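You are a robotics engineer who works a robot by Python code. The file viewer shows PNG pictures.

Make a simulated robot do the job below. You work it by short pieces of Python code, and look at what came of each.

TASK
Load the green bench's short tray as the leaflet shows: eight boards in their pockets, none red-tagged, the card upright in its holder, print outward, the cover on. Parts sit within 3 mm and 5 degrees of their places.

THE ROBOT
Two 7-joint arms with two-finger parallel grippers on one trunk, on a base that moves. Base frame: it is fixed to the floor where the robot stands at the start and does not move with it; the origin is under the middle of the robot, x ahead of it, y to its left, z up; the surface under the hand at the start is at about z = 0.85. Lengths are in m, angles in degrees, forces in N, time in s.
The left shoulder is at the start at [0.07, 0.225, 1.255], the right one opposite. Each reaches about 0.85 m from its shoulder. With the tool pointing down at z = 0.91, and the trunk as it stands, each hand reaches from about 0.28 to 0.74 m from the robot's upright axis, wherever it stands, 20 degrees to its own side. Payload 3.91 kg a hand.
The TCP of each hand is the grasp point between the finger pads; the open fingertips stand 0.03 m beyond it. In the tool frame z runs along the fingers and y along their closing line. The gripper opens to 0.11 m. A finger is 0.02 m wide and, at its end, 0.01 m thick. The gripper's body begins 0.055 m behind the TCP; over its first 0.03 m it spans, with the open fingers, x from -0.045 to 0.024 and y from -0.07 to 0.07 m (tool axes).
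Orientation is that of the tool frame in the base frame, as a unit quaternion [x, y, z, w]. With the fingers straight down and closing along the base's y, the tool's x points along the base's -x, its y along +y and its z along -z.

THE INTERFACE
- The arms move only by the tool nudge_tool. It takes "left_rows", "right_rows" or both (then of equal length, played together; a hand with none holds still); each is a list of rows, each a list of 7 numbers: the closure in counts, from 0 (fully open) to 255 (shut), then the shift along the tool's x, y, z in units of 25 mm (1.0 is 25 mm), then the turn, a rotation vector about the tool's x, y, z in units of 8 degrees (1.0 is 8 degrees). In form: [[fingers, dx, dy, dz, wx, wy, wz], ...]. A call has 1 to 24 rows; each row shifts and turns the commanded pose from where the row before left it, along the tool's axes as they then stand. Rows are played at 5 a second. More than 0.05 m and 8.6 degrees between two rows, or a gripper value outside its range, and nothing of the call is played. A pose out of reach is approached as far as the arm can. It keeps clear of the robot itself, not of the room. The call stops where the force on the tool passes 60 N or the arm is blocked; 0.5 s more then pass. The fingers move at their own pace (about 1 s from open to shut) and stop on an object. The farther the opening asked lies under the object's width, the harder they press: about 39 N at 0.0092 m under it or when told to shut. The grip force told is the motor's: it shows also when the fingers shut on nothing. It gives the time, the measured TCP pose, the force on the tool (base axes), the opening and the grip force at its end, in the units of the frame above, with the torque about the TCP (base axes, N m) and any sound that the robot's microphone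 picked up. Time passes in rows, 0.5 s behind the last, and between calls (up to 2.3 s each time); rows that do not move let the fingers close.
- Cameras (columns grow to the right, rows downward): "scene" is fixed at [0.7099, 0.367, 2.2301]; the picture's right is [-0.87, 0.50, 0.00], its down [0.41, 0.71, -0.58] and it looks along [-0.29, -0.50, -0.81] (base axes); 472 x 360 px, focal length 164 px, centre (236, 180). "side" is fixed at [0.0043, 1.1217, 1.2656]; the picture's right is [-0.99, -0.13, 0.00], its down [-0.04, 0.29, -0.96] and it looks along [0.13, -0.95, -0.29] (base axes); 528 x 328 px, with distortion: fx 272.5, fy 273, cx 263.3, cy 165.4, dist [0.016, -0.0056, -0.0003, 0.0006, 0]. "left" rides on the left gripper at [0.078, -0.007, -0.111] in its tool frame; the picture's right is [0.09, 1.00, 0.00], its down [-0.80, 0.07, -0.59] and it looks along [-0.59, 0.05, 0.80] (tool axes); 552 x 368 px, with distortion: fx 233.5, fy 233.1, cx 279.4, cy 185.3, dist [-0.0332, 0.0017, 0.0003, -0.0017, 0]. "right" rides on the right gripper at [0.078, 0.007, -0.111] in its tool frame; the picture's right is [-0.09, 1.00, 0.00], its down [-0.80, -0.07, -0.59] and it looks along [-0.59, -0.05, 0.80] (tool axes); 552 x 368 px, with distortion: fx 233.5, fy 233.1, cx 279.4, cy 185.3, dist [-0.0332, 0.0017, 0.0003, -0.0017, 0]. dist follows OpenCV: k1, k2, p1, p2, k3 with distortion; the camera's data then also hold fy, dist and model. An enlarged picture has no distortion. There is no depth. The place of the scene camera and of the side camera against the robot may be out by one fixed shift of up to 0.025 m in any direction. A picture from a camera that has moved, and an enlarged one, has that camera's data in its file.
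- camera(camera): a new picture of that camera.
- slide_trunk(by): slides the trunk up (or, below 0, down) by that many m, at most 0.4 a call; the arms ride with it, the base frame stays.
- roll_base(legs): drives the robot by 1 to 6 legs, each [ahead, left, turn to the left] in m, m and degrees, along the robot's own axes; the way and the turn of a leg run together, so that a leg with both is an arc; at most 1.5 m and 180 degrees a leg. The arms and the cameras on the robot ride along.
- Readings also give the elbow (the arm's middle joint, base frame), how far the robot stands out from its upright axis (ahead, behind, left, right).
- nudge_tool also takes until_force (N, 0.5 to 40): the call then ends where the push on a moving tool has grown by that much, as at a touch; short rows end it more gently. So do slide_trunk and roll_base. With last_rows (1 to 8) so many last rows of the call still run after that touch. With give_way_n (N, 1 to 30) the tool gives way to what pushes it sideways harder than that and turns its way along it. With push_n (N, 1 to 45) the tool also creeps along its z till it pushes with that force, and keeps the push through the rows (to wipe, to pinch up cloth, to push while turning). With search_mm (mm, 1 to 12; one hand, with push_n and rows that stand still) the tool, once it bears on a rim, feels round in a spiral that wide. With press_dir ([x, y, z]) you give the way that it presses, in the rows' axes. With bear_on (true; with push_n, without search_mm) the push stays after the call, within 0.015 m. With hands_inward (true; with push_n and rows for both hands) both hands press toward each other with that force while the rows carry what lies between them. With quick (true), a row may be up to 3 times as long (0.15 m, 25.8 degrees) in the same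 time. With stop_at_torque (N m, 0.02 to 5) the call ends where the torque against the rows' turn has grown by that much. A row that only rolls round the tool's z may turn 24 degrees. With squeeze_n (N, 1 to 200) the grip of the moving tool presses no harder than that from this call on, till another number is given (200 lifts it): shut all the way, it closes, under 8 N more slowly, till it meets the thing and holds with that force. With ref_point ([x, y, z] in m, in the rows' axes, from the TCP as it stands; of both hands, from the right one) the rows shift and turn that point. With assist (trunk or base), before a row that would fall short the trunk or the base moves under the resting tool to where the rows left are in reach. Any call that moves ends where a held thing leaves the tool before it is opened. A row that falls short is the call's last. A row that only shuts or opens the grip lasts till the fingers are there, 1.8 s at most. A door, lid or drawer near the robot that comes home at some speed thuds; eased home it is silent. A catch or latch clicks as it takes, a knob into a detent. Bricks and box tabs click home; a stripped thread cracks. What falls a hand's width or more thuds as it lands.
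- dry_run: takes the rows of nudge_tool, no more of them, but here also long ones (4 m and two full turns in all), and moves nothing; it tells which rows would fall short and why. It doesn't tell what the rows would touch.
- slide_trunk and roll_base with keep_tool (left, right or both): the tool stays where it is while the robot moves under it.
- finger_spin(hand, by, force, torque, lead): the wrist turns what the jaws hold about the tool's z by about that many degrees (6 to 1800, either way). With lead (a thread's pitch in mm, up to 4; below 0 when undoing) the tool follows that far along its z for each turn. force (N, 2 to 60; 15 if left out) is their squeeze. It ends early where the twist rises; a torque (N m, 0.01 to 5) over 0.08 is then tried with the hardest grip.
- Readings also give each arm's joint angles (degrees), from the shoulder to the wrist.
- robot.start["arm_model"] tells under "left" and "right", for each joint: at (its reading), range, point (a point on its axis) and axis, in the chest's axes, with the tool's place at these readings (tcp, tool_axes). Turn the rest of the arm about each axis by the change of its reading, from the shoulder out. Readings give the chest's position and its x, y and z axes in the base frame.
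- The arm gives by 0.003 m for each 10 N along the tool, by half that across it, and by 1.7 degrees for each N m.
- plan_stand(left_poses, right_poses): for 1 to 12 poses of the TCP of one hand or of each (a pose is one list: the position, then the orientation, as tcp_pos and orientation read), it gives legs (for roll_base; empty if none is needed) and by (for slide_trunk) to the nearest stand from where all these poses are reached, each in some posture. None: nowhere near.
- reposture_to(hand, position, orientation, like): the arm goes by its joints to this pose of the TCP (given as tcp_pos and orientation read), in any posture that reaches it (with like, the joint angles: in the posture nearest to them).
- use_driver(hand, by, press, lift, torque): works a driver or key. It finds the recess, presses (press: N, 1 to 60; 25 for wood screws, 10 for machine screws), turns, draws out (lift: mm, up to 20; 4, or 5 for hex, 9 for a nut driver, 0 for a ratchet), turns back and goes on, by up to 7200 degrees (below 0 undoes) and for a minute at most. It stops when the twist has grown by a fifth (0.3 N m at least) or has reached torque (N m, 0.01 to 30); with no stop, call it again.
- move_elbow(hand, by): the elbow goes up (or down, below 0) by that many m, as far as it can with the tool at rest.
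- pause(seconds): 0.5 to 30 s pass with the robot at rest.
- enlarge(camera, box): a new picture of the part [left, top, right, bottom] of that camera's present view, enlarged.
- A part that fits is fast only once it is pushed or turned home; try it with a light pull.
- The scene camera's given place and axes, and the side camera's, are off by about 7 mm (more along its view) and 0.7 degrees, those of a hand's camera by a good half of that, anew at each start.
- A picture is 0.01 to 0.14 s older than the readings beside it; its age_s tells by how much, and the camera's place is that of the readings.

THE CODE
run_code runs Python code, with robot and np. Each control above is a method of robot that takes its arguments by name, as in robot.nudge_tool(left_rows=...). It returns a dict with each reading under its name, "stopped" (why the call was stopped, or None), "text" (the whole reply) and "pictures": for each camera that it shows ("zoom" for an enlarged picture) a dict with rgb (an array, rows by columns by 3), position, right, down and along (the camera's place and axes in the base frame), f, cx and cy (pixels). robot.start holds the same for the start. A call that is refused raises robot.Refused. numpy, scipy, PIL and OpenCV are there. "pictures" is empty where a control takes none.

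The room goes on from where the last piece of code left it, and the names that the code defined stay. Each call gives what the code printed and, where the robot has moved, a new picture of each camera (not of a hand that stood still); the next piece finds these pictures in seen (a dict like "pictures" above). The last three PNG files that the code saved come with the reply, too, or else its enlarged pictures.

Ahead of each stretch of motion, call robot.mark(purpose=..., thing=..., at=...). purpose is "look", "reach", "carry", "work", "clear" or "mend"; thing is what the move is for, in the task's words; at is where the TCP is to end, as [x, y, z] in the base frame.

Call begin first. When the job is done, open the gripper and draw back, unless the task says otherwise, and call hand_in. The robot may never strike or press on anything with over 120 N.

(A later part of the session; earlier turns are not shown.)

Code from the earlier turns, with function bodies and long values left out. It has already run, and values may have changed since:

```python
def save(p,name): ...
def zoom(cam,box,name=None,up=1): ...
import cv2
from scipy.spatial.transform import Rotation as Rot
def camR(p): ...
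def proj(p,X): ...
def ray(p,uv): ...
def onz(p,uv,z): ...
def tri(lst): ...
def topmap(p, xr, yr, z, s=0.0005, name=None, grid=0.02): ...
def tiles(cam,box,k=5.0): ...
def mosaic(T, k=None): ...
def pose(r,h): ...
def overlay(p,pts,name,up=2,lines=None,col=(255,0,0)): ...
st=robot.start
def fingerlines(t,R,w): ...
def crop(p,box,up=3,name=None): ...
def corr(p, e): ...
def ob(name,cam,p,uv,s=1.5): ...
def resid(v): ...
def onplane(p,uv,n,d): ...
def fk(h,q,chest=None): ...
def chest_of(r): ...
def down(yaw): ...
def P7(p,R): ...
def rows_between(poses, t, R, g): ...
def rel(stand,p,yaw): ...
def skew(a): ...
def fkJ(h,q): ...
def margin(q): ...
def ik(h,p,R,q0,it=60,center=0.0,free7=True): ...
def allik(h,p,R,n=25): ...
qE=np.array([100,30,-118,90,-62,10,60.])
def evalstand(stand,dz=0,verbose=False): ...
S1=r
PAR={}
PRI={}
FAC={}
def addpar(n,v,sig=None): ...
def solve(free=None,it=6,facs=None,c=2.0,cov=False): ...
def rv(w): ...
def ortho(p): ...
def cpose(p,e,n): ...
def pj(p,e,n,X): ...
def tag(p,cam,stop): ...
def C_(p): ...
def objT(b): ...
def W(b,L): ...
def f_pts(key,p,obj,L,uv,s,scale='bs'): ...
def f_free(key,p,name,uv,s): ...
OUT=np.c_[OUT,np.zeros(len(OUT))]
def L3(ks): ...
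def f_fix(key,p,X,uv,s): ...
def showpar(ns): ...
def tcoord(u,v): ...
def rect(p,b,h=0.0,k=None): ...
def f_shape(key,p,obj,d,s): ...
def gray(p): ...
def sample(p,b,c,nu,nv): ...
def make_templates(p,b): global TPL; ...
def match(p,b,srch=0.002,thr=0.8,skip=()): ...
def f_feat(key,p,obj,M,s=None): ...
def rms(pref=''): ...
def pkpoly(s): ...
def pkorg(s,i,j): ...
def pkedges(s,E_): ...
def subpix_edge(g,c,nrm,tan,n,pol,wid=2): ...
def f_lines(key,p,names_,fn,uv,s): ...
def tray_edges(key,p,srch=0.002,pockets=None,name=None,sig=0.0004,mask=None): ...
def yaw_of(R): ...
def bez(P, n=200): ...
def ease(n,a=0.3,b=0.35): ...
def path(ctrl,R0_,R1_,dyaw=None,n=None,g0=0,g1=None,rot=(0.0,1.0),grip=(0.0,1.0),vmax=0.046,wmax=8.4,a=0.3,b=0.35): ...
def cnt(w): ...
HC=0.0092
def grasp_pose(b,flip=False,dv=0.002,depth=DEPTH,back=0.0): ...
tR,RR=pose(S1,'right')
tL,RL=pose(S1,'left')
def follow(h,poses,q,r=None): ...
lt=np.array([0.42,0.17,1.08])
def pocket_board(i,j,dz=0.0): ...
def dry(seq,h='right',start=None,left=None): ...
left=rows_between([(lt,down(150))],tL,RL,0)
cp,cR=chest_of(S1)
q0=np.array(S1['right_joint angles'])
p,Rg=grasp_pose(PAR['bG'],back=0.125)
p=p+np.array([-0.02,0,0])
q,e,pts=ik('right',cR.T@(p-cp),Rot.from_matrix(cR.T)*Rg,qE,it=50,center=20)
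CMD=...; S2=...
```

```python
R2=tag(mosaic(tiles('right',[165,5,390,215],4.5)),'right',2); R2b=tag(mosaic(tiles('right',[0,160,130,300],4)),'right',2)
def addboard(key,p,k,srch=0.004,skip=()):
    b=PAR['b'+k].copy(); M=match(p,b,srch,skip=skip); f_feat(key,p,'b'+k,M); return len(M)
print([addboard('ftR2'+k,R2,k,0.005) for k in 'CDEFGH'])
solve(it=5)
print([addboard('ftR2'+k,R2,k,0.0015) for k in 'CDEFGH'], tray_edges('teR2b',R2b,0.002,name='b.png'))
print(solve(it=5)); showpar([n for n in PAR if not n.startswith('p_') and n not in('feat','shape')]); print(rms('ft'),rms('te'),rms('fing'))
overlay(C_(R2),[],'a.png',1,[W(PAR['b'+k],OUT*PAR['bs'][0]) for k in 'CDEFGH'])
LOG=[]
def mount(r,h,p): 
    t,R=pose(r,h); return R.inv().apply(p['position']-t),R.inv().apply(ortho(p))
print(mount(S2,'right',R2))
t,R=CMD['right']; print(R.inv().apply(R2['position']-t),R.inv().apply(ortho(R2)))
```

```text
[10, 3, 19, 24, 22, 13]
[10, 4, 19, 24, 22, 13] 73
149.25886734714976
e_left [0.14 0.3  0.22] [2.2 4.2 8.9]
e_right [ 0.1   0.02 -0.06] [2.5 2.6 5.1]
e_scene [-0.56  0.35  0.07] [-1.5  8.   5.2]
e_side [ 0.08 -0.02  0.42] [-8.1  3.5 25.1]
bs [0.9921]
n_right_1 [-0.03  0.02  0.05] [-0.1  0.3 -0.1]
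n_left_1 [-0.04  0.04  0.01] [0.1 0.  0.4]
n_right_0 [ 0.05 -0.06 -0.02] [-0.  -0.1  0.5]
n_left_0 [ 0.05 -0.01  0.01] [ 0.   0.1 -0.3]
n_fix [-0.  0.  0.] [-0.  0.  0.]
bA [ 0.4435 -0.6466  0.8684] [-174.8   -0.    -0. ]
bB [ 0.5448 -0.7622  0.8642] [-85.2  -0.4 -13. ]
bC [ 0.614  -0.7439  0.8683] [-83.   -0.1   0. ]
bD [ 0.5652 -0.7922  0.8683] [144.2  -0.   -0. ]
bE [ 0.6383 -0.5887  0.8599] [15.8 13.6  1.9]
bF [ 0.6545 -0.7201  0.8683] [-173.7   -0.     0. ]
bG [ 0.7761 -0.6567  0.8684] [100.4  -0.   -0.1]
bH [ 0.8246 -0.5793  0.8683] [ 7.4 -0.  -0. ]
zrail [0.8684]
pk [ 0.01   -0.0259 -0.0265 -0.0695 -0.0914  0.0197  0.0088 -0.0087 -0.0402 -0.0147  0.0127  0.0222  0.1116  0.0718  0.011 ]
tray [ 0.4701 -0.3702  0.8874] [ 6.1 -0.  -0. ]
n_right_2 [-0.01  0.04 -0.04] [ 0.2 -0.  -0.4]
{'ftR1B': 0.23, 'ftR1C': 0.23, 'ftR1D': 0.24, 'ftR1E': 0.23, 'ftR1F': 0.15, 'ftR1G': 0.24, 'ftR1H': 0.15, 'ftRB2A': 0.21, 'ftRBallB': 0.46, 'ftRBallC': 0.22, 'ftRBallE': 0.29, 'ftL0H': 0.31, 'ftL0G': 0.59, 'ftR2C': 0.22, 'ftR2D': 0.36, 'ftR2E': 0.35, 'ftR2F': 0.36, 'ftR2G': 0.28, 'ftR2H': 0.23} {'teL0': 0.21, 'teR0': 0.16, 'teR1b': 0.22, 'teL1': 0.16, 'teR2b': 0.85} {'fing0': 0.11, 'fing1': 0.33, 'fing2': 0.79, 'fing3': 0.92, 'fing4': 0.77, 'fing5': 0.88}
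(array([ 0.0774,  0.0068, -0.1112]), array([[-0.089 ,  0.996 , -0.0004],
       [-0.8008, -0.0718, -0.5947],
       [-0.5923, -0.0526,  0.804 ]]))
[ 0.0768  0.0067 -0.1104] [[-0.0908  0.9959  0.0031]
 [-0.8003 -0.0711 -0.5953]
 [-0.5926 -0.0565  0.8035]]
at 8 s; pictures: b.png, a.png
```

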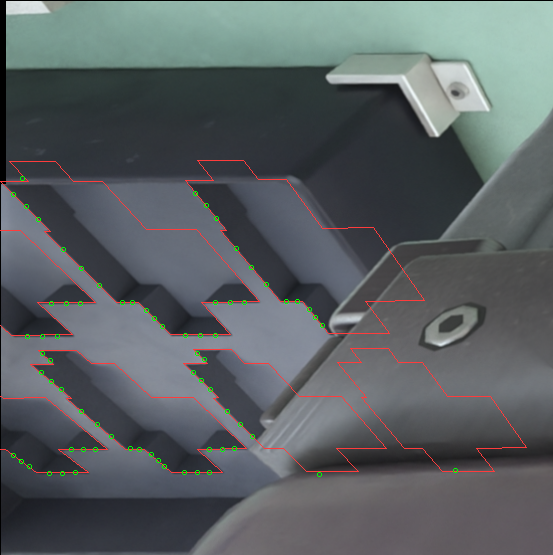

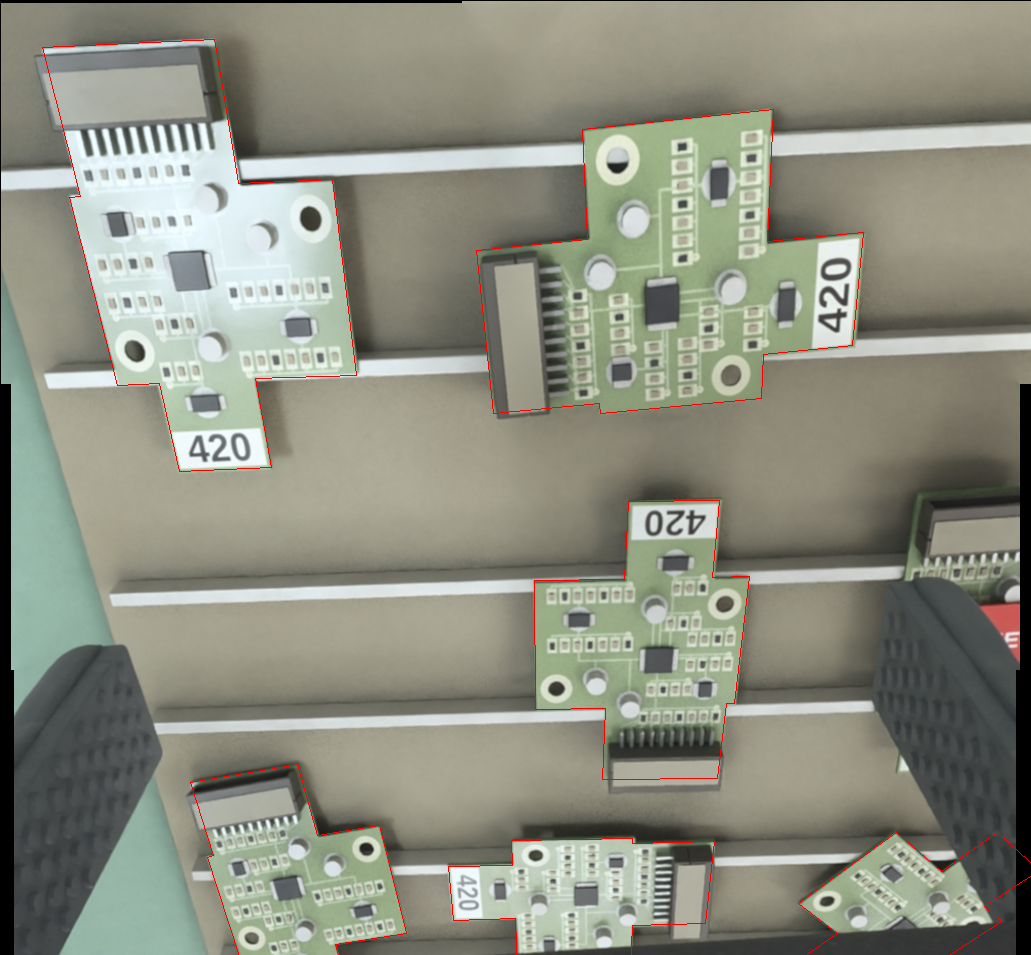

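```python
tR,RR=CMD['right']; tL,RL=CMD['left']
lt=np.array([0.44,0.24,1.06])
left=rows_between([((tL+lt)/2,down(100)),(lt,down(180))],tL,RL,0)
order=[('G',1,3),('H',1,2),('E',1,1),('F',1,0),('C',0,3),('D',0,2),('B',0,1),('A',0,0)]
def pkpose(k,i,j,back): return grasp_pose(pocket_board(i,j),flip=k in 'AF',back=back)
def seq_for(items):
    seq=[]; 
    for k,i,j in items:
        fl=k in 'AF'; up=grasp_pose(PAR['b'+k],fl,back=0.07); g=grasp_pose(PAR['b'+k],fl); pu=pkpose(k,i,j,0.05); pk_=pkpose(k,i,j,0)
        seq+=[g,up]
        if fl: seq.append(((up[0]+pu[0])/2,down(186)))
        seq+=[pu,pk_,pu]
        if fl: seq.append(((up[0]+pu[0])/2,down(186)))
    return seq
print(dry(seq_for(order[:3]),left=left))
for it in order[3:]: print(it,dry(seq_for([order[0]])+([ (np.array([0.58,-0.5,0.98]),down(100))])+[grasp_pose(PAR['b'+it[0]],it[0] in 'AF',back=0.07)]+seq_for([it]),left=left))
sq=[((tL+lt)/2,down(100)),(lt,down(180)),([0.49,0.39,0.95],down(278)),([0.49,0.39,0.895],down(278)),([0.49,0.35,1.0],down(278)),([0.47,-0.27,1.0],down(276)),([0.47,-0.27,0.955],down(276))]
print('left',dry(sq,'left',start=(tL,RL)))
```

```text
every row is in reach
('F', 1, 0) right hand would fall short: row 7, 8, 9, 10 (row 7: joint 3, 5 at its end (1 is at the shoulder); short by 0.19 m and 3.0 degrees; another posture of the arm reaches the last pose; with assist the robot looks for a place from which the rows are in reach)
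('C', 0, 3) right hand would fall short: row 7, 8, 9, 10 (row 7: joint 3, 5 at its end (1 is at the shoulder); short by 0.207 m and 80.0 degrees; another posture of the arm reaches the last pose; with assist the robot looks for a place from which the rows are in reach)
('D', 0, 2) right hand would fall short: row 7, 8, 9, 10 (row 7: joint 3, 5 at its end (1 is at the shoulder); short by 0.273 m and 122.0 degrees; another posture of the arm reaches the last pose; with assist the robot looks for a place from which the rows are in reach)
('B', 0, 1) right hand would fall short: row 7, 8, 9, 10 (row 7: joint 3, 5 at its end (1 is at the shoulder); short by 0.224 m and 85.0 degrees; another posture of the arm reaches the last pose; with assist the robot looks for a place from which the rows are in reach)
('A', 0, 0) right hand would fall short: row 7, 8, 9, 10, 11, 14 (row 7: joint 3, 5 at its end (1 is at the shoulder); short by 0.178 m and 5.0 degrees; the last pose is in reach with the trunk moved by 0.05 m; with assist the robot looks for a place from which the rows are in reach)
left every row is in reach
at 8 s; pictures: scene, side
```

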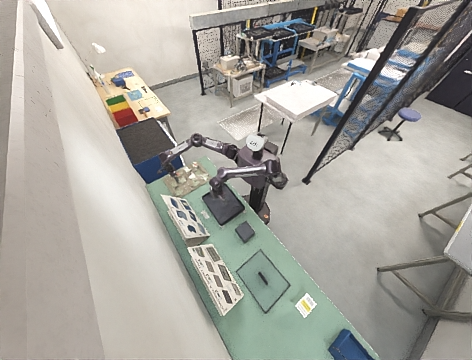

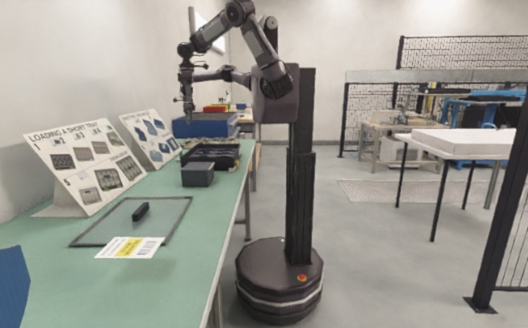

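```python
def low(seq,dz): return [(np.asarray(P[0])-[0,0,dz],P[1]) for P in seq]
def short(s): return s.replace('right hand would fall short: ','').split('; another')[0].split('; with assist')[0]
for dz in (0.04,0.08,0.12,0.16):
    print('dz',dz)
    pre=[(np.array([0.58,-0.3,0.98]),down(100))]
    for it in order[2:]:
        print('  ',it,short(dry(low(pre+[grasp_pose(PAR['b'+it[0]],it[0] in 'AF',back=0.06)]+seq_for([it]),dz),left=left)))
    print('   GH',short(dry(low(seq_for(order[:2]),dz),left=left)))
```

```text
dz 0.04
   ('E', 1, 1) every row is in reach
   ('F', 1, 0) every row is in reach
   ('C', 0, 3) every row is in reach
   ('D', 0, 2) every row is in reach
   ('B', 0, 1) row 2, 3, 4, 5 (row 2: joint 3, 5 at its end (1 is at the shoulder); short by 0.158 m and 33.0 degrees
   ('A', 0, 0) every row is in reach
   GH every row is in reach
dz 0.08
   ('E', 1, 1) every row is in reach
   ('F', 1, 0) every row is in reach
   ('C', 0, 3) every row is in reach
   ('D', 0, 2) every row is in reach
   ('B', 0, 1) every row is in reach
   ('A', 0, 0) every row is in reach
   GH every row is in reach
dz 0.12
   ('E', 1, 1) every row is in reach
   ('F', 1, 0) every row is in reach
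   ('C', 0, 3) every row is in reach
   ('D', 0, 2) every row is in reach
   ('B', 0, 1) every row is in reach
   ('A', 0, 0) every row is in reach
   GH every row is in reach
dz 0.16
   ('E', 1, 1) every row is in reach
   ('F', 1, 0) every row is in reach
   ('C', 0, 3) every row is in reach
   ('D', 0, 2) every row is in reach
   ('B', 0, 1) every row is in reach
   ('A', 0, 0) every row is in reach
   GH row 6 (row 6: joint 3 at its end (1 is at the shoulder); short by 0.008 m and 0.0 degrees
at 8 s; pictures: scene, side
```

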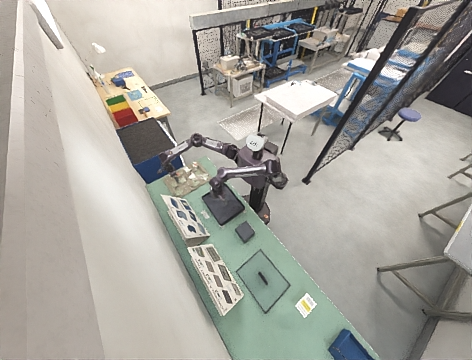

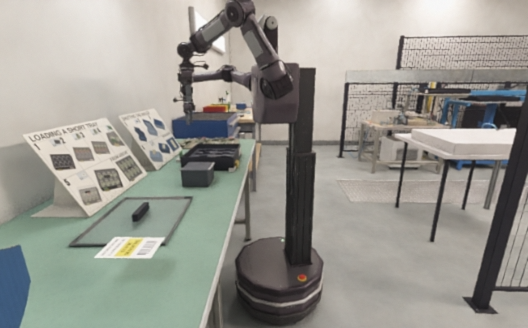

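```python
GR={'right':0.0,'left':0.0}; STOP=[2]; HIST=[]
def go(right=None,left=None,show=True,**kw):
    a={}
    for h,P in (('right',right),('left',left)):
        if P is not None: a[h+'_rows']=rows_between(P,*CMD[h],GR[h])
    r=robot.nudge_tool(**a,**kw); STOP[0]+=1; HIST.append(r)
    for h,P in (('right',right),('left',left)):
        if P is not None:
            CMD[h]=(np.array(P[-1][0],float),P[-1][1]); GR[h]=P[-1][2] if len(P[-1])>2 else GR[h]
            t,R=pose(r,h)
            if show: print(h,'t',r['time'],'pos',t,'err mm',np.round((t-CMD[h][0])*1000,1),'deg',np.round(np.degrees((R*CMD[h][1].inv()).as_rotvec()),2),'F',r[h+'_wrist_force'],'M',r[h+'_moment'],'w',r[h+'_width'],'g',r[h+'_grasp_force'],'q',r[h+'_joint angles'])
    extra=[k for k in r if k not in st and k!='pictures']
    if r['stopped'] or extra: print('STOPPED',r['stopped'],{k:r[k] for k in extra})
    return r
def fl3(p): return [round(float(x),4) for x in p]
OPEN=cnt(0.022)
p,Rg=grasp_pose(PAR['bG'],back=0.018)
PL=path([tL,(tL+lt)/2+[0,0,0.02],lt],RL,down(175),dyaw=155,n=24,a=0.15,b=0.2)
PR=path([tR,p+[0,0,0.045],p],RR,Rg,n=24,g0=0,g1=OPEN,grip=(0,0.5))
print(max(np.linalg.norm(r_[4:]) for r_ in rows_between(PL,tL,RL,0))*8)
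robot.mark(purpose='reach',thing='first board',at=fl3(p))
r=go(right=PR,left=PL); S3=r; print(r['text'])
```

```text
7.528759998814943
right t 13.8 pos [ 0.7753 -0.6659  0.9206] err mm [-0.3 -0.9 -0.2] deg [0.06 0.18 0.02] F [-0.2, 0.4, -0.6] M [0.02, 0.0, -0.03] w 0.0219 g 0.0 q [99.7, 59.3, -128.4, 51.2, -68.6, 22.3, -86.0]
left t 13.8 pos [0.4393 0.239  1.0587] err mm [-0.7 -1.  -1.3] deg [-0.46  0.02 -0.04] F [0.2, -0.1, -0.1] M [-0.03, 0.01, -0.01] w 0.1099 g 0.0 q [136.4, 54.5, -142.9, 95.7, -74.9, 23.8, -82.4]
STOPPED None {"left joints allow a turn about the tool's z of": [90.0, -250.0], "right joints allow a turn about the tool's z of": [270.0, -90.0]}
time: 13.8
left_tcp_pos: [0.4393, 0.239, 1.0587]
left_orientation: [0.999, -0.044, 0.0, 0.004]
left_wrist_force: [0.2, -0.1, -0.1]
left_moment: [-0.03, 0.01, -0.01]
left_width: 0.1099
left_grasp_force: 0.0
left_joint angles: [136.4, 54.5, -142.9, 95.7, -74.9, 23.8, -82.4]
left_elbow: [0.1486, 0.2228, 1.379]
right_tcp_pos: [0.7753, -0.6659, 0.9206]
right_orientation: [0.996, 0.091, -0.001, -0.001]
right_wrist_force: [-0.2, 0.4, -0.6]
right_moment: [0.02, 0.0, -0.03]
right_width: 0.0219
right_grasp_force: 0.0
right_joint angles: [99.7, 59.3, -128.4, 51.2, -68.6, 22.3, -86.0]
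right_elbow: [0.4901, -0.6493, 1.2706]
left joints allow a turn about the tool's z of: [90.0, -250.0]
right joints allow a turn about the tool's z of: [270.0, -90.0]
trunk travel left (down, up): [-0.75, 0.19]
robot x, y, heading: [0.1083, -0.2829, 19.9]
stands out: [0.599, 0.265, 0.54, 0.646]
chest position: [0.113, -0.2804, 1.2551]
chest axes: [[0.9409, 0.3387, -0.0042], [-0.3387, 0.9409, 0.0006], [0.0041, 0.0008, 1.0]]
at 14 s; pictures: scene, right, left, side
```

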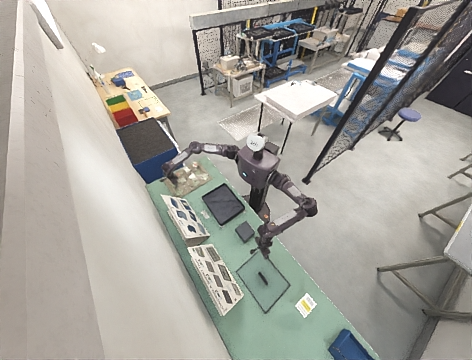

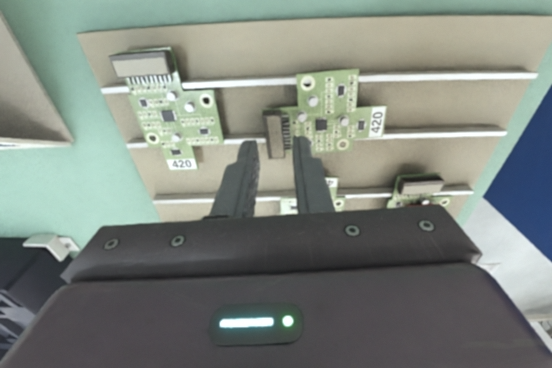

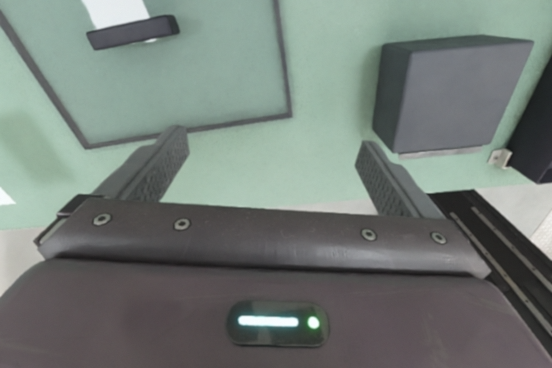

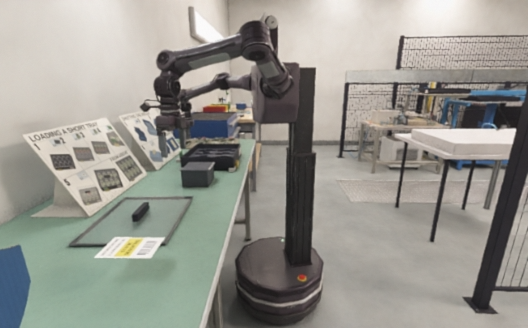

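```python
R3=tag(zoom('right',[235,55,400,165]),'right',3); R3h=tag(zoom('right',[95,45,290,175]),'right',3); R3f=tag(zoom('right',[228,122,320,183]),'right',3)
print(addboard('ftR3G',R3,'G',0.002),addboard('ftR3H',R3h,'H',0.002)); print(solve(it=4))
showpar(['e_right','n_right_3','bG','bH','tray','bs']); print(rms('ftR3'))
print(mount(S3,'right',R3)); t,R=CMD['right']; print(R.inv().apply(R3['position']-t),R.inv().apply(ortho(R3)))
overlay(C_(R3f),[],'a.png',2,fingerlines(t,R,0.0219))
overlay(C_(R3),[],'b.png',2,[W(PAR['bG'],OUT*PAR['bs'][0])])
```

```text
17 21
157.16552238913638
e_right [ 0.11  0.04 -0.06] [2.5 2.7 5. ]
n_right_3 [0.   0.03 0.03] [ 0.1  0.4 -0.1]
bG [ 0.7763 -0.6566  0.8683] [100.4  -0.   -0.1]
bH [ 0.8247 -0.5791  0.8682] [7.4 0.  0. ]
tray [ 0.4701 -0.37    0.8874] [ 6.1 -0.  -0. ]
bs [0.9925]
{'ftR3G': 0.3, 'ftR3H': 0.33}
(array([ 0.0784,  0.0062, -0.1115]), array([[-0.0903,  0.9959, -0.0002],
       [-0.8006, -0.0727, -0.5948],
       [-0.5924, -0.0536,  0.8039]]))
[ 0.0783  0.0072 -0.111 ] [[-0.09    0.9959  0.0011]
 [-0.7988 -0.0715 -0.5973]
 [-0.5948 -0.0546  0.802 ]]
at 14 s; pictures: a.png, b.png
```

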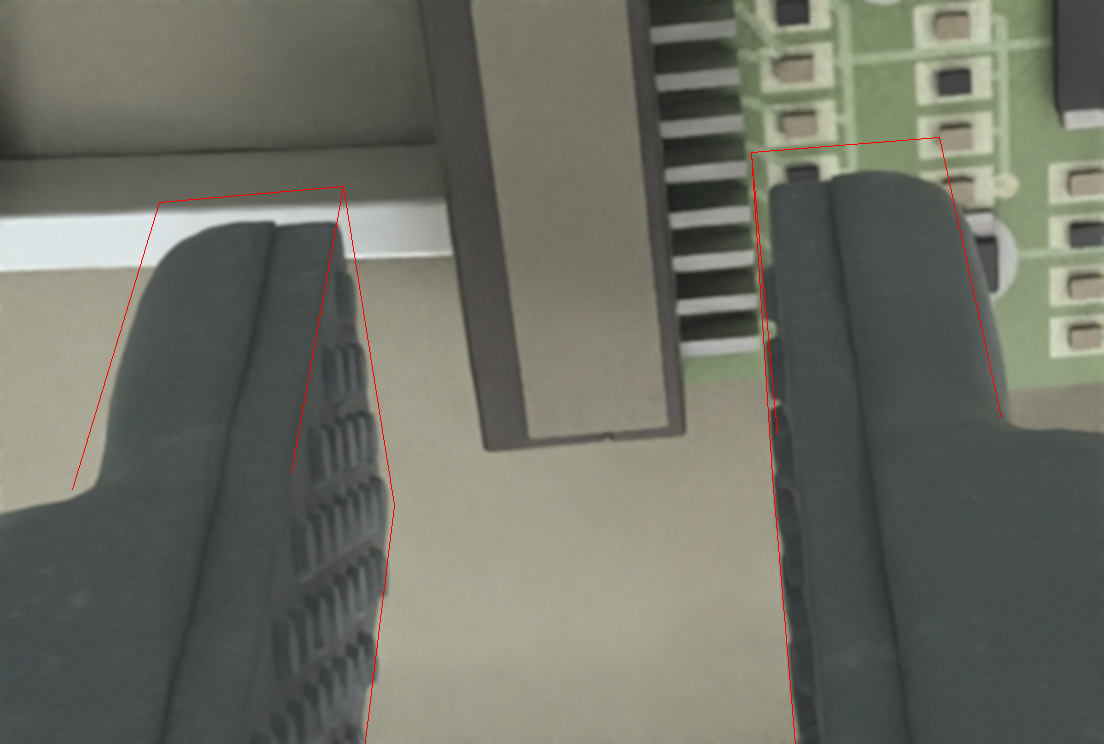

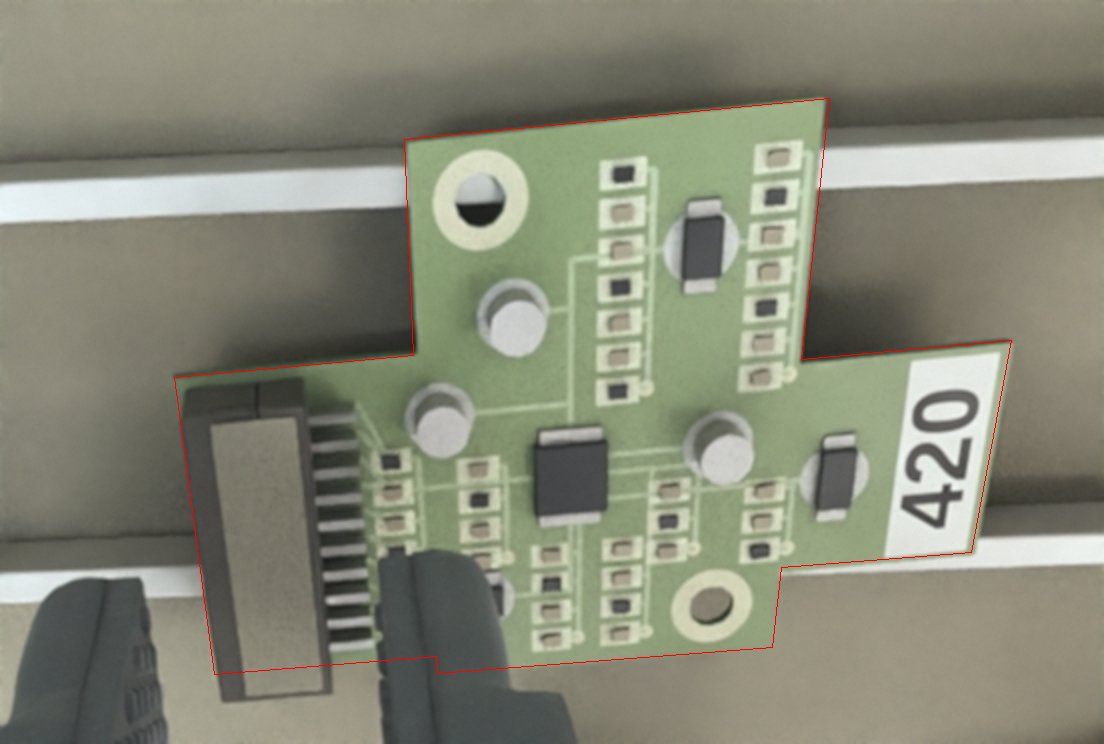

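```python
R3f2=C_(crop(R3f,(0,0,552,368),2)); 
for k_ in ('_g',): R3f2.pop(k_,None)
t_,Rm=objT(PAR['bG']); print((onz(R3f2,np.array([(485,450),(686,433),(418,0),(648,0)],float),PAR['bG'][2]+HC)-t_)@Rm*1000)
def line(h,p1,R1_=None,n=4,g=None,a=0.3,b=0.5):
    t,R=CMD[h]; g=GR[h] if g is None else g
    return path([t,p1],R,R1_ or R,n=n,g0=g,a=a,b=b)
p,Rg=grasp_pose(PAR['bG'])
robot.mark(purpose='reach',thing='first board',at=fl3(p))
r=go(right=line('right',p,Rg,4)+[(p,Rg,OPEN),(p,Rg,255)],squeeze_n=16); S4=r
R4=tag(zoom('right',[225,75,420,205],'a.png',2),'right',4)
```

```text
[[ -1.3867  16.5908   9.2237]
 [-14.0085  16.4901   9.2326]
 [ -1.0277 -12.6767   9.1834]
 [-13.9463 -11.5275   9.1942]]
right t 15.8 pos [ 0.7765 -0.6642  0.9033] err mm [0.8 0.6 0.6] deg [-0.09  0.41  0.01] F [1.1, 0.3, 0.6] M [-0.01, -0.02, -0.02] w 0.0126 g 10.8 q [96.3, 58.1, -128.0, 49.4, -66.2, 23.3, -85.5]
STOPPED None {'left_mean force': [0.07, -0.07, -0.03], 'right_mean force': [-0.08, 0.25, 0.15], "right joints allow a turn about the tool's z of": [270.0, -90.0]}
at 16 s; pictures: scene, right, side, a.png
```

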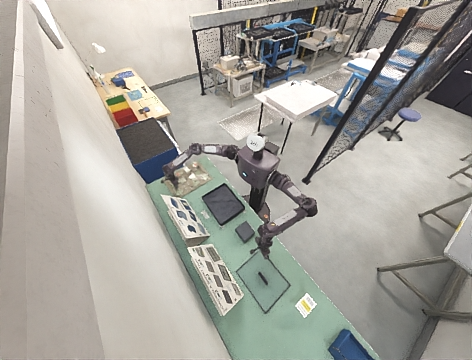

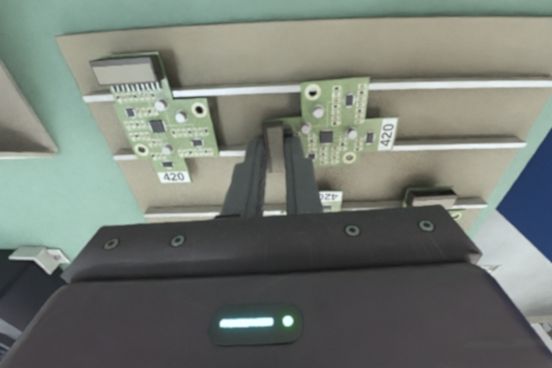

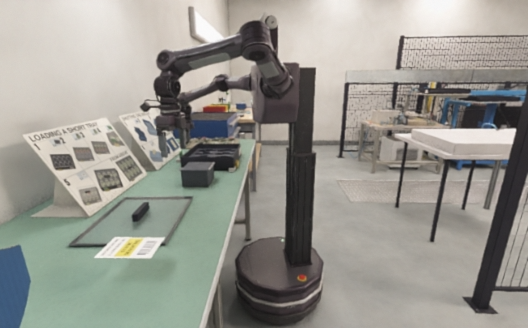

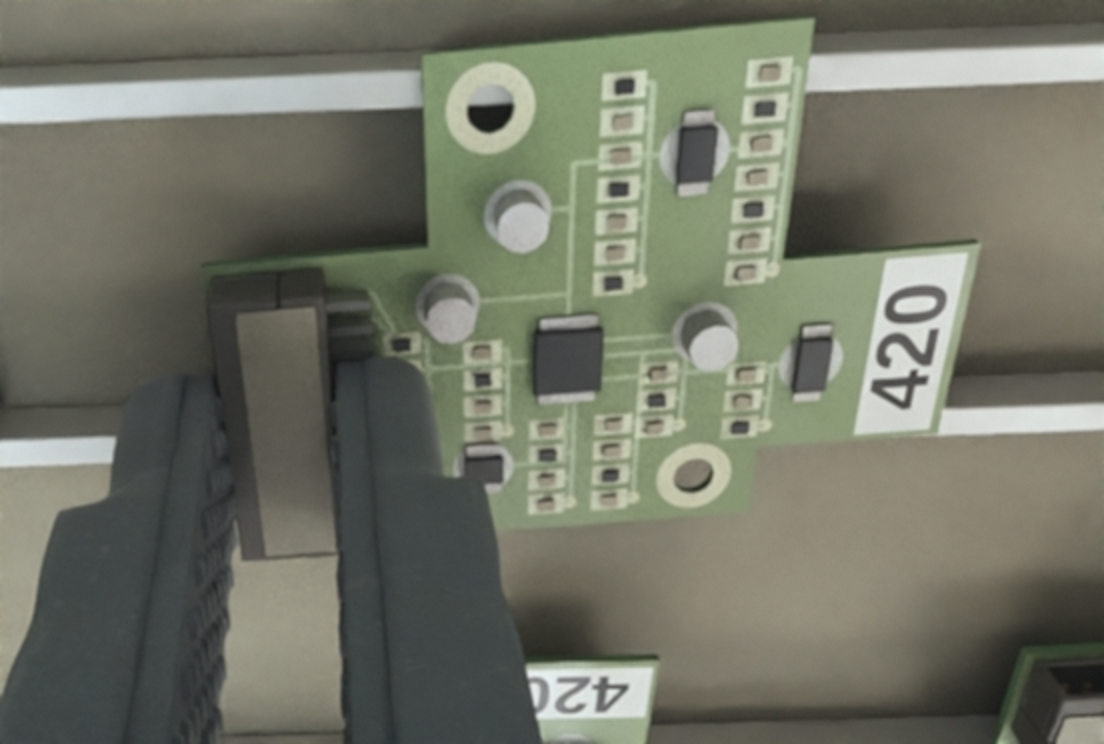

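```python
def b2T(b): t,Rm=objT(b); return t,Rot.from_matrix(Rm)
def T2b(t,R): return np.r_[t,R.as_euler('ZYX')]
def mul(A,B): return A[0]+A[1].apply(B[0]),A[1]*B[1]
def inv(A): return -A[1].inv().apply(A[0]),A[1].inv()
def fit_board(p,b0,name,srch=0.003):
    addpar(name,b0,[0.02,0.02,0.02,0.3,0.3,0.3]); key='ft'+name
    for s_ in (srch,0.0015,0.0008):
        M=match(p,PAR[name],s_); f_feat(key,p,name,M)
        if key not in FAC: return None,0,0
        solve(free=[name],facs=[key],it=6)
    return PAR[name].copy(),len(M),rms(key)[key]
b,n_,e_=fit_board(R4,PAR['bG'],'h4'); print(b[:3],np.degrees(b[3:]),n_,e_, (b-PAR['bG'])[:3]*1000)
HELD=mul(inv(CMD['right']),b2T(b)); print('in hand',HELD[0]*1000,np.round((HELD[1]*down(90)).as_rotvec()*57.3,2))
# best seat of the outline in the pocket
def clearance(b,i,j):
    t,Rm=objT(PAR['tray']); X=(W(b,OUTK)-t)@Rm-pkorg(PAR['pk'],i,j); poly=pkpoly(PAR['pk'])[[0,5,6,7,8,9,10,11,12,13,14,15]]
    pts=np.vstack([np.linspace(X[k,:2],X[k+1,:2],6) for k in range(len(X)-1)])
    return min(cv2.pointPolygonTest((poly*1e5).astype(np.float32).reshape(-1,1,2),(float(q[0]*1e5),float(q[1]*1e5)),True) for q in pts)/100
R3c=C_(crop(R3,(0,0,552,368),2))
t_,Rm=objT(PAR['bG']); Q=(onz(R3c,np.array([(175,378),(415,354),(405,141),(827,99),(802,359),(1011,341),(973,552),(781,568),(773,646),(443,671)],float),PAR['bG'][2])-t_)@Rm*1000; print(np.round(Q[:,:2],1).tolist())
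```

```text
[ 0.7758 -0.6569  0.868 ] [99.8473  0.0284 -0.0464] 20 0.41 [-0.5095 -0.3556 -0.314 ]
in hand [ 1.4341 -7.7424 34.7131] [-0.07 -0.03  0.59]
[[-0.1, -17.8], [-25.4, -18.0], [-25.3, -38.6], [-65.6, -38.7], [-65.9, -13.9], [-87.3, -13.9], [-87.5, 9.9], [-66.0, 9.9], [-66.1, 19.9], [-27.2, 19.8]]
at 16 s; pictures: none, as the robot has not moved
```

```python
OUTK=np.array([(0,17.9),(0,-17.9),(-25.4,-17.9),(-25.4,-38.6),(-65.8,-38.6),(-65.8,-13.9),(-87.4,-13.9),(-87.4,9.9),(-66,9.9),(-66,19.9),(-27.2,19.9),(-27.2,17.9),(0,17.9)])/1000; OUTK=np.c_[OUTK,np.zeros(13)]
def pocket_board(i,j,dz=0.0):
    b=PAR['tray']; p=W(b,pkorg(PAR['pk'],i,j)+np.array([-0.00195,0.0003,dz])); return np.r_[p,b[3]-np.radians(0.2),0,0]
print(clearance(pocket_board(1,3),1,3))
def tcp_for(b): return mul(b2T(b),inv(HELD))
def carry_path(i,j,dyaw=None,hover=0.009,**kw):
    t,R=CMD['right']; p,Rp=tcp_for(pocket_board(i,j,hover)); zc=0.985
    d=p-t; d[2]=0; up=R.apply([0,0,-1]); up=np.array([0,0,1.0])
    ctrl=[t,t+up*0.035,np.r_[t[:2]+d[:2]*0.05,zc],np.r_[t[:2]+d[:2]*0.5,zc+0.005],np.r_[p[:2]-d[:2]*0.03,zc],p+[0,0,0.025],p]
    return path(ctrl,R,Rp,dyaw=dyaw,g0=255,rot=kw.pop('rot',(0.16,0.86)),a=0.25,b=0.3,**kw)
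def check_carry(P):
    # lowest board point when over the tray's wall band; board height while over the mat
    t0,Rm=objT(PAR['tray']); worst=1
    seq=[CMD['right']]+[(q[0],q[1]) for q in P]
    for A,B in zip(seq[:-1],seq[1:]):
        for s in np.linspace(0,1,6):
            T=(A[0]+(B[0]-A[0])*s,A[1]*Rot.from_rotvec((A[1].inv()*B[1]).as_rotvec()*s)); bt=mul(T,HELD)
            X=bt[0]+bt[1].apply(OUTK-[0,0,0.0016]); L=(X-t0)@Rm
            inside=(L[:,0]>-0.109)&(L[:,0]<0.131)&(L[:,1]>-0.049)&(L[:,1]<0.25); outside=(L[:,0]<-0.13)|(L[:,0]>0.15)|(L[:,1]<-0.07)|(L[:,1]>0.275)
            if not inside.all() and not outside.all(): worst=min(worst,X[:,2].min()-0.918)
    return worst
P=carry_path(1,3,dyaw=-94); print(len(P),check_carry(P)); print(robot.dry_run(right_rows=rows_between(P,*CMD['right'],255))['text'])
for q in P: print(q[0],round(yaw_of(q[1])))
```

```text
1.37803466796875
19 0.025449080443065042
every row is in reach
[ 0.7756 -0.6646  0.9105] -170
[ 0.7741 -0.661   0.9305] -170
[ 0.767  -0.6447  0.9552] -170
[ 0.7534 -0.6135  0.9718] -172
[ 0.7372 -0.5764  0.9802] -178
[ 0.7206 -0.5384  0.9845] 174
[ 0.704  -0.5003  0.9867] 166
[ 0.6873 -0.4621  0.9879] 157
[ 0.6707 -0.4239  0.9883] 149
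[ 0.654  -0.3857  0.9883] 141
[ 0.6374 -0.3475  0.988 ] 133
[ 0.6207 -0.3093  0.9873] 124
[ 0.6041 -0.2711  0.9858] 116
[ 0.5875 -0.2331  0.9833] 108
[ 0.5719 -0.1973  0.9789] 101
[ 0.5586 -0.1668  0.9705] 97
[ 0.5503 -0.1476  0.9544] 96
[ 0.5484 -0.1433  0.9378] 96
[ 0.5483 -0.1431  0.931 ] 96
at 16 s; pictures: scene, side
```

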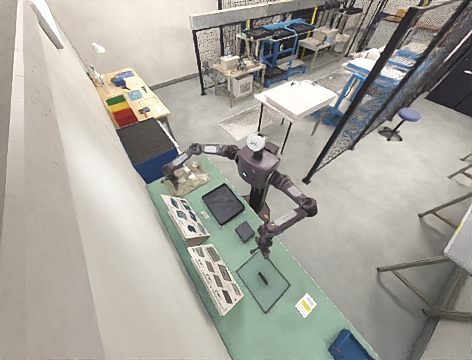

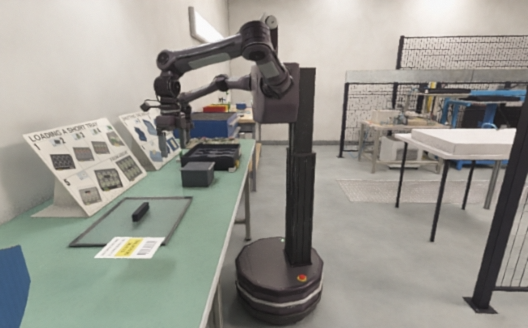

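```python
robot.mark(purpose='carry',thing='first board to its pocket in the far row',at=fl3(tcp_for(pocket_board(1,3,-0.003))[0]))
r=go(right=P); S5=r
def look_place(i,j,nm,pockets=None):
    s=STOP[0]; pb=tag(zoom('right',[215,75,420,212] if HELD_side()>0 else [130,95,335,232]),'right',s); pt=tag(mosaic(tiles('right',[130,0,500,215],2.6)),'right',s)
    return pb,pt
def HELD_side(): return 1 if HELD[1].apply([-1,0,0])[1]>0 else -1
R5,R5t=look_place(1,3,'5')
print(tray_edges('te5',R5t,0.002,name='b.png')); solve(free=[R5['stop']])
b,n_,e_=fit_board(R5,T2b(*mul(CMD['right'],HELD)),'h5'); print(n_,e_)
def report(b,i,j):
    tb=pocket_board(i,j); d=mul(inv(b2T(tb)),b2T(b)); mid=d[0]+d[1].apply([-0.044,-0.009,0])-[-0.044,-0.009,0]
    print('rel. pocket: end mm',np.round(d[0]*1000,2),'mid',np.round(mid*1000,2),'yaw,pitch,roll',np.round(d[1].as_euler('ZYX',degrees=True),2),'clear',round(clearance(b,i,j),2))
report(b,1,3); showpar([R5['stop']]); print(rms('te5'))
H2=mul(inv(CMD['right']),b2T(b)); print('in hand',H2[0]*1000,np.round((H2[1]*down(90)).as_rotvec()*57.3,2))
def pocket_line(i,j,dz=0): return W(PAR['tray'],np.c_[pkpoly(PAR['pk']),np.full(17,dz)]+pkorg(PAR['pk'],i,j))
overlay(C_(R5),[],'a.png',2,[W(b,OUTK),pocket_line(1,3)])
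```

```text
right t 20.7 pos [ 0.5483 -0.1435  0.9298] err mm [ 0.  -0.4 -1.2] deg [-0.22  0.14  0.16] F [1.1, -0.3, 0.2] M [-0.01, 0.0, 0.01] w 0.0125 g 14.0 q [99.3, 12.8, -112.9, 92.9, -68.8, 7.9, 92.9]
STOPPED None {"right joints allow a turn about the tool's z of": [80.0, -280.0]}
17
0 0
Traceback (most recent call last):
  File "code39", line 14, in <module>
    report(b,1,3); showpar([R5['stop']]); print(rms('te5'))
    ~~~~~~^^^^^^^
  File "code39", line 12, in report
    tb=pocket_board(i,j); d=mul(inv(b2T(tb)),b2T(b)); mid=d[0]+d[1].apply([-0.044,-0.009,0])-[-0.044,-0.009,0]
                                             ~~~^^^
  File "code37", line 2, in b2T
    def b2T(b): t,Rm=objT(b); return t,Rot.from_matrix(Rm)
                     ~~~~^^^
  File "code23", line 55, in objT
    cz_,sz=np.cos(b[3]),np.sin(b[3]); cy,sy=np.cos(b[4]),np.sin(b[4]); cx,sx=np.cos(b[5]),np.sin(b[5])
                  ~^^^
TypeError: 'NoneType' object is not subscriptable
at 21 s; pictures: scene, right, side, b.png
```

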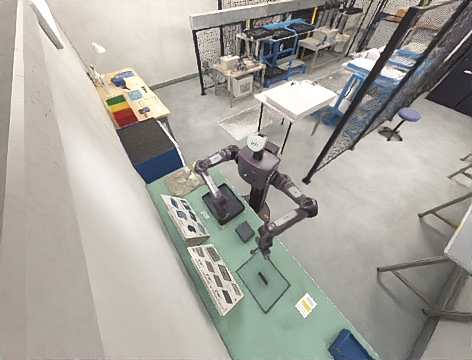

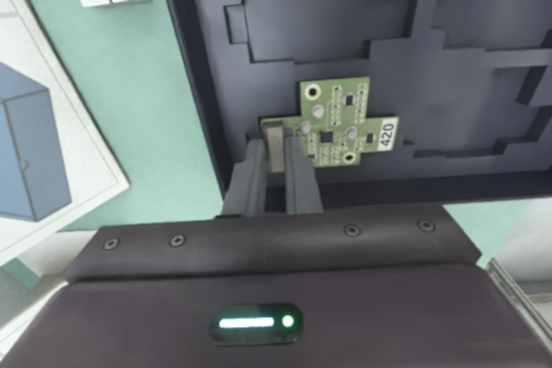

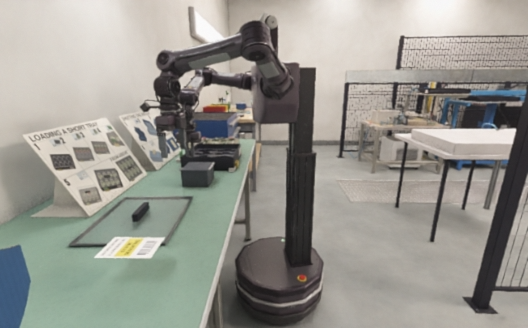

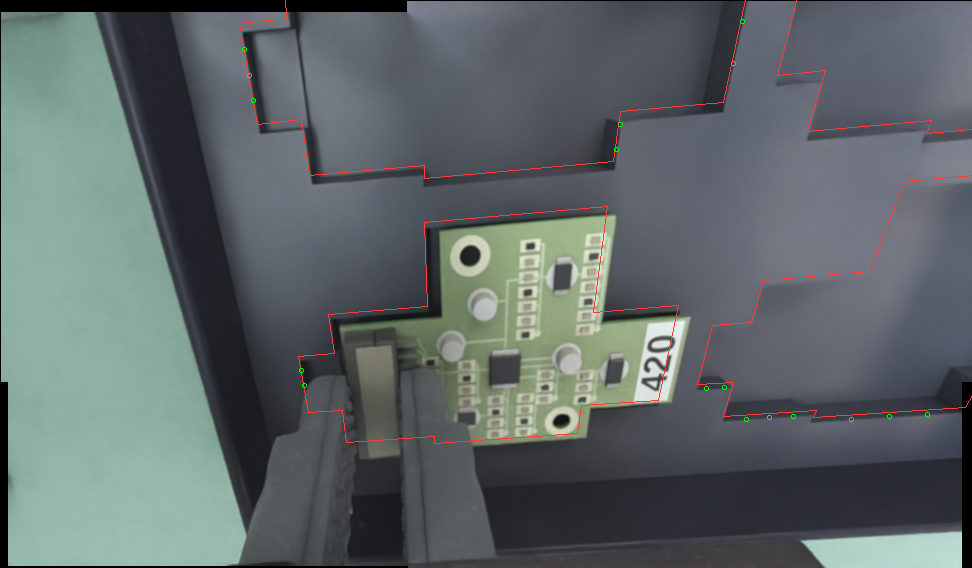

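```python
print(R5['position'],R5t['position'],seen['right']['position'],HELD_side(),R5['f'],R5['cx'],R5['cy'])
print(mount(S5,'right',R5)); t,R=CMD['right']; print(R.inv().apply(R5['position']-t),R.inv().apply(ortho(R5)))
showpar([R5['stop']])
b0=T2b(*mul(CMD['right'],HELD)); 
def pocket_line(i,j,dz=0): return W(PAR['tray'],np.c_[pkpoly(PAR['pk']),np.full(17,dz)]+pkorg(PAR['pk'],i,j))
overlay(C_(R5),[],'a.png',2,[W(b0,OUTK),pocket_line(1,3)])
print(len(match(R5,b0,0.003)),len(match(R5,b0,0.005)))
```

```text
[ 0.5493 -0.2216  1.0413] [ 0.5493 -0.2216  1.0413] [ 0.5493 -0.2216  1.0413] 1 616.7 171.4 299.5
(array([ 0.0782,  0.0082, -0.1112]), array([[-0.0893,  0.996 ,  0.001 ],
       [-0.8017, -0.0713, -0.5935],
       [-0.5911, -0.0538,  0.8048]]))
[ 0.0782  0.0077 -0.1102] [[-0.0866  0.9962 -0.0015]
 [-0.804  -0.0708 -0.5904]
 [-0.5883 -0.0499  0.8071]]
n_right_5 [ 0.07 -0.01 -0.04] [-0.3 -1.  -0.4]
0 19
at 21 s; pictures: a.png
```

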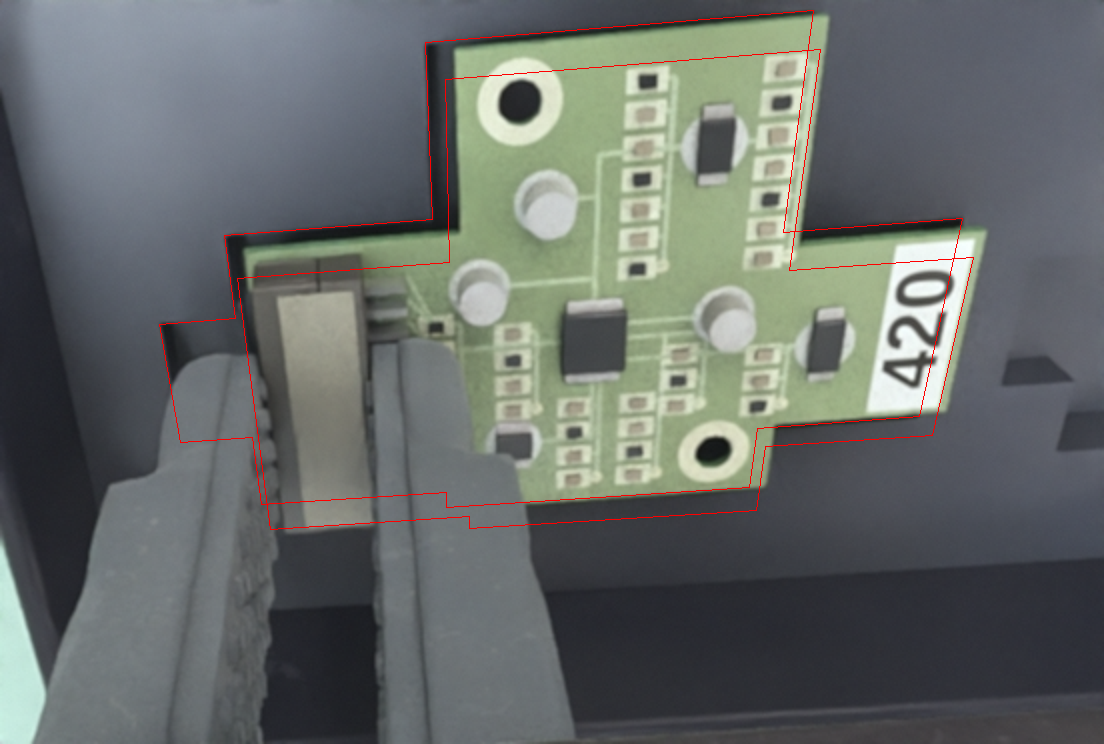

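```python
def tag(p,cam,stop):
    p['cam']=cam; p['stop']='n_%s_%s'%(cam,stop) if cam in('left','right') else 'n_fix'
    if p['stop'] not in PAR: addpar(p['stop'],np.zeros(6),[0.003]*3+[0.001]*3)
    return p
for n in PRI:
    if n.startswith('n_') and n!='n_fix': PRI[n]=(np.zeros(6),np.array([0.003]*3+[0.001]*3))
R5t=tag(mosaic(tiles('right',[200,0,552,215],4)),'right',5)
for s_ in (0.004,0.002,0.001):
    print(tray_edges('te5',R5t,s_,name='b.png')); solve(free=[R5['stop']]); showpar([R5['stop']]); print(rms('te5'))
def camT(p):
    o,C=cpose(p,PAR['e_'+p['cam']],PAR[p['stop']]); return o,Rot.from_matrix(C.T)
INCAM=mul(inv(camT(R4)),b2T(PAR['h4']))
b,n_,e_=fit_board(R5,T2b(*mul(camT(R5),INCAM)),'h5'); print(n_,e_)
def report(b,i,j):
    tb=pocket_board(i,j); d=mul(inv(b2T(tb)),b2T(b)); mid=d[0]+d[1].apply([-0.044,-0.009,0])-[-0.044,-0.009,0]
    print('rel. pocket: end mm',np.round(d[0]*1000,2),'mid',np.round(mid*1000,2),'yaw,pitch,roll',np.round(d[1].as_euler('ZYX',degrees=True),2),'clear',round(clearance(b,i,j),2))
report(b,1,3)
d=mul(inv(INCAM),mul(inv(camT(R5)),b2T(b))); print('slip',d[0]*1000,np.degrees(d[1].as_rotvec()))
```

```text
44
n_right_5 [-0.09 -0.01  0.02] [-0.4 -1.7 -1. ]
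{'te5': 1.79}
43
n_right_5 [-0.08 -0.01  0.02] [-0.4 -1.7 -1. ]
{'te5': 0.32}
44
n_right_5 [-0.08 -0.01  0.02] [-0.4 -1.7 -1. ]
{'te5': 0.32}
19 0.32
rel. pocket: end mm [-1.19 -3.24  7.62] mid [-1.17 -3.34  7.85] yaw,pitch,roll [ 0.13  0.17 -0.58] clear -2.02
slip [ 0.0223 -0.0246  0.1502] [-0.0295 -0.0382  0.0309]
at 21 s; pictures: b.png
```

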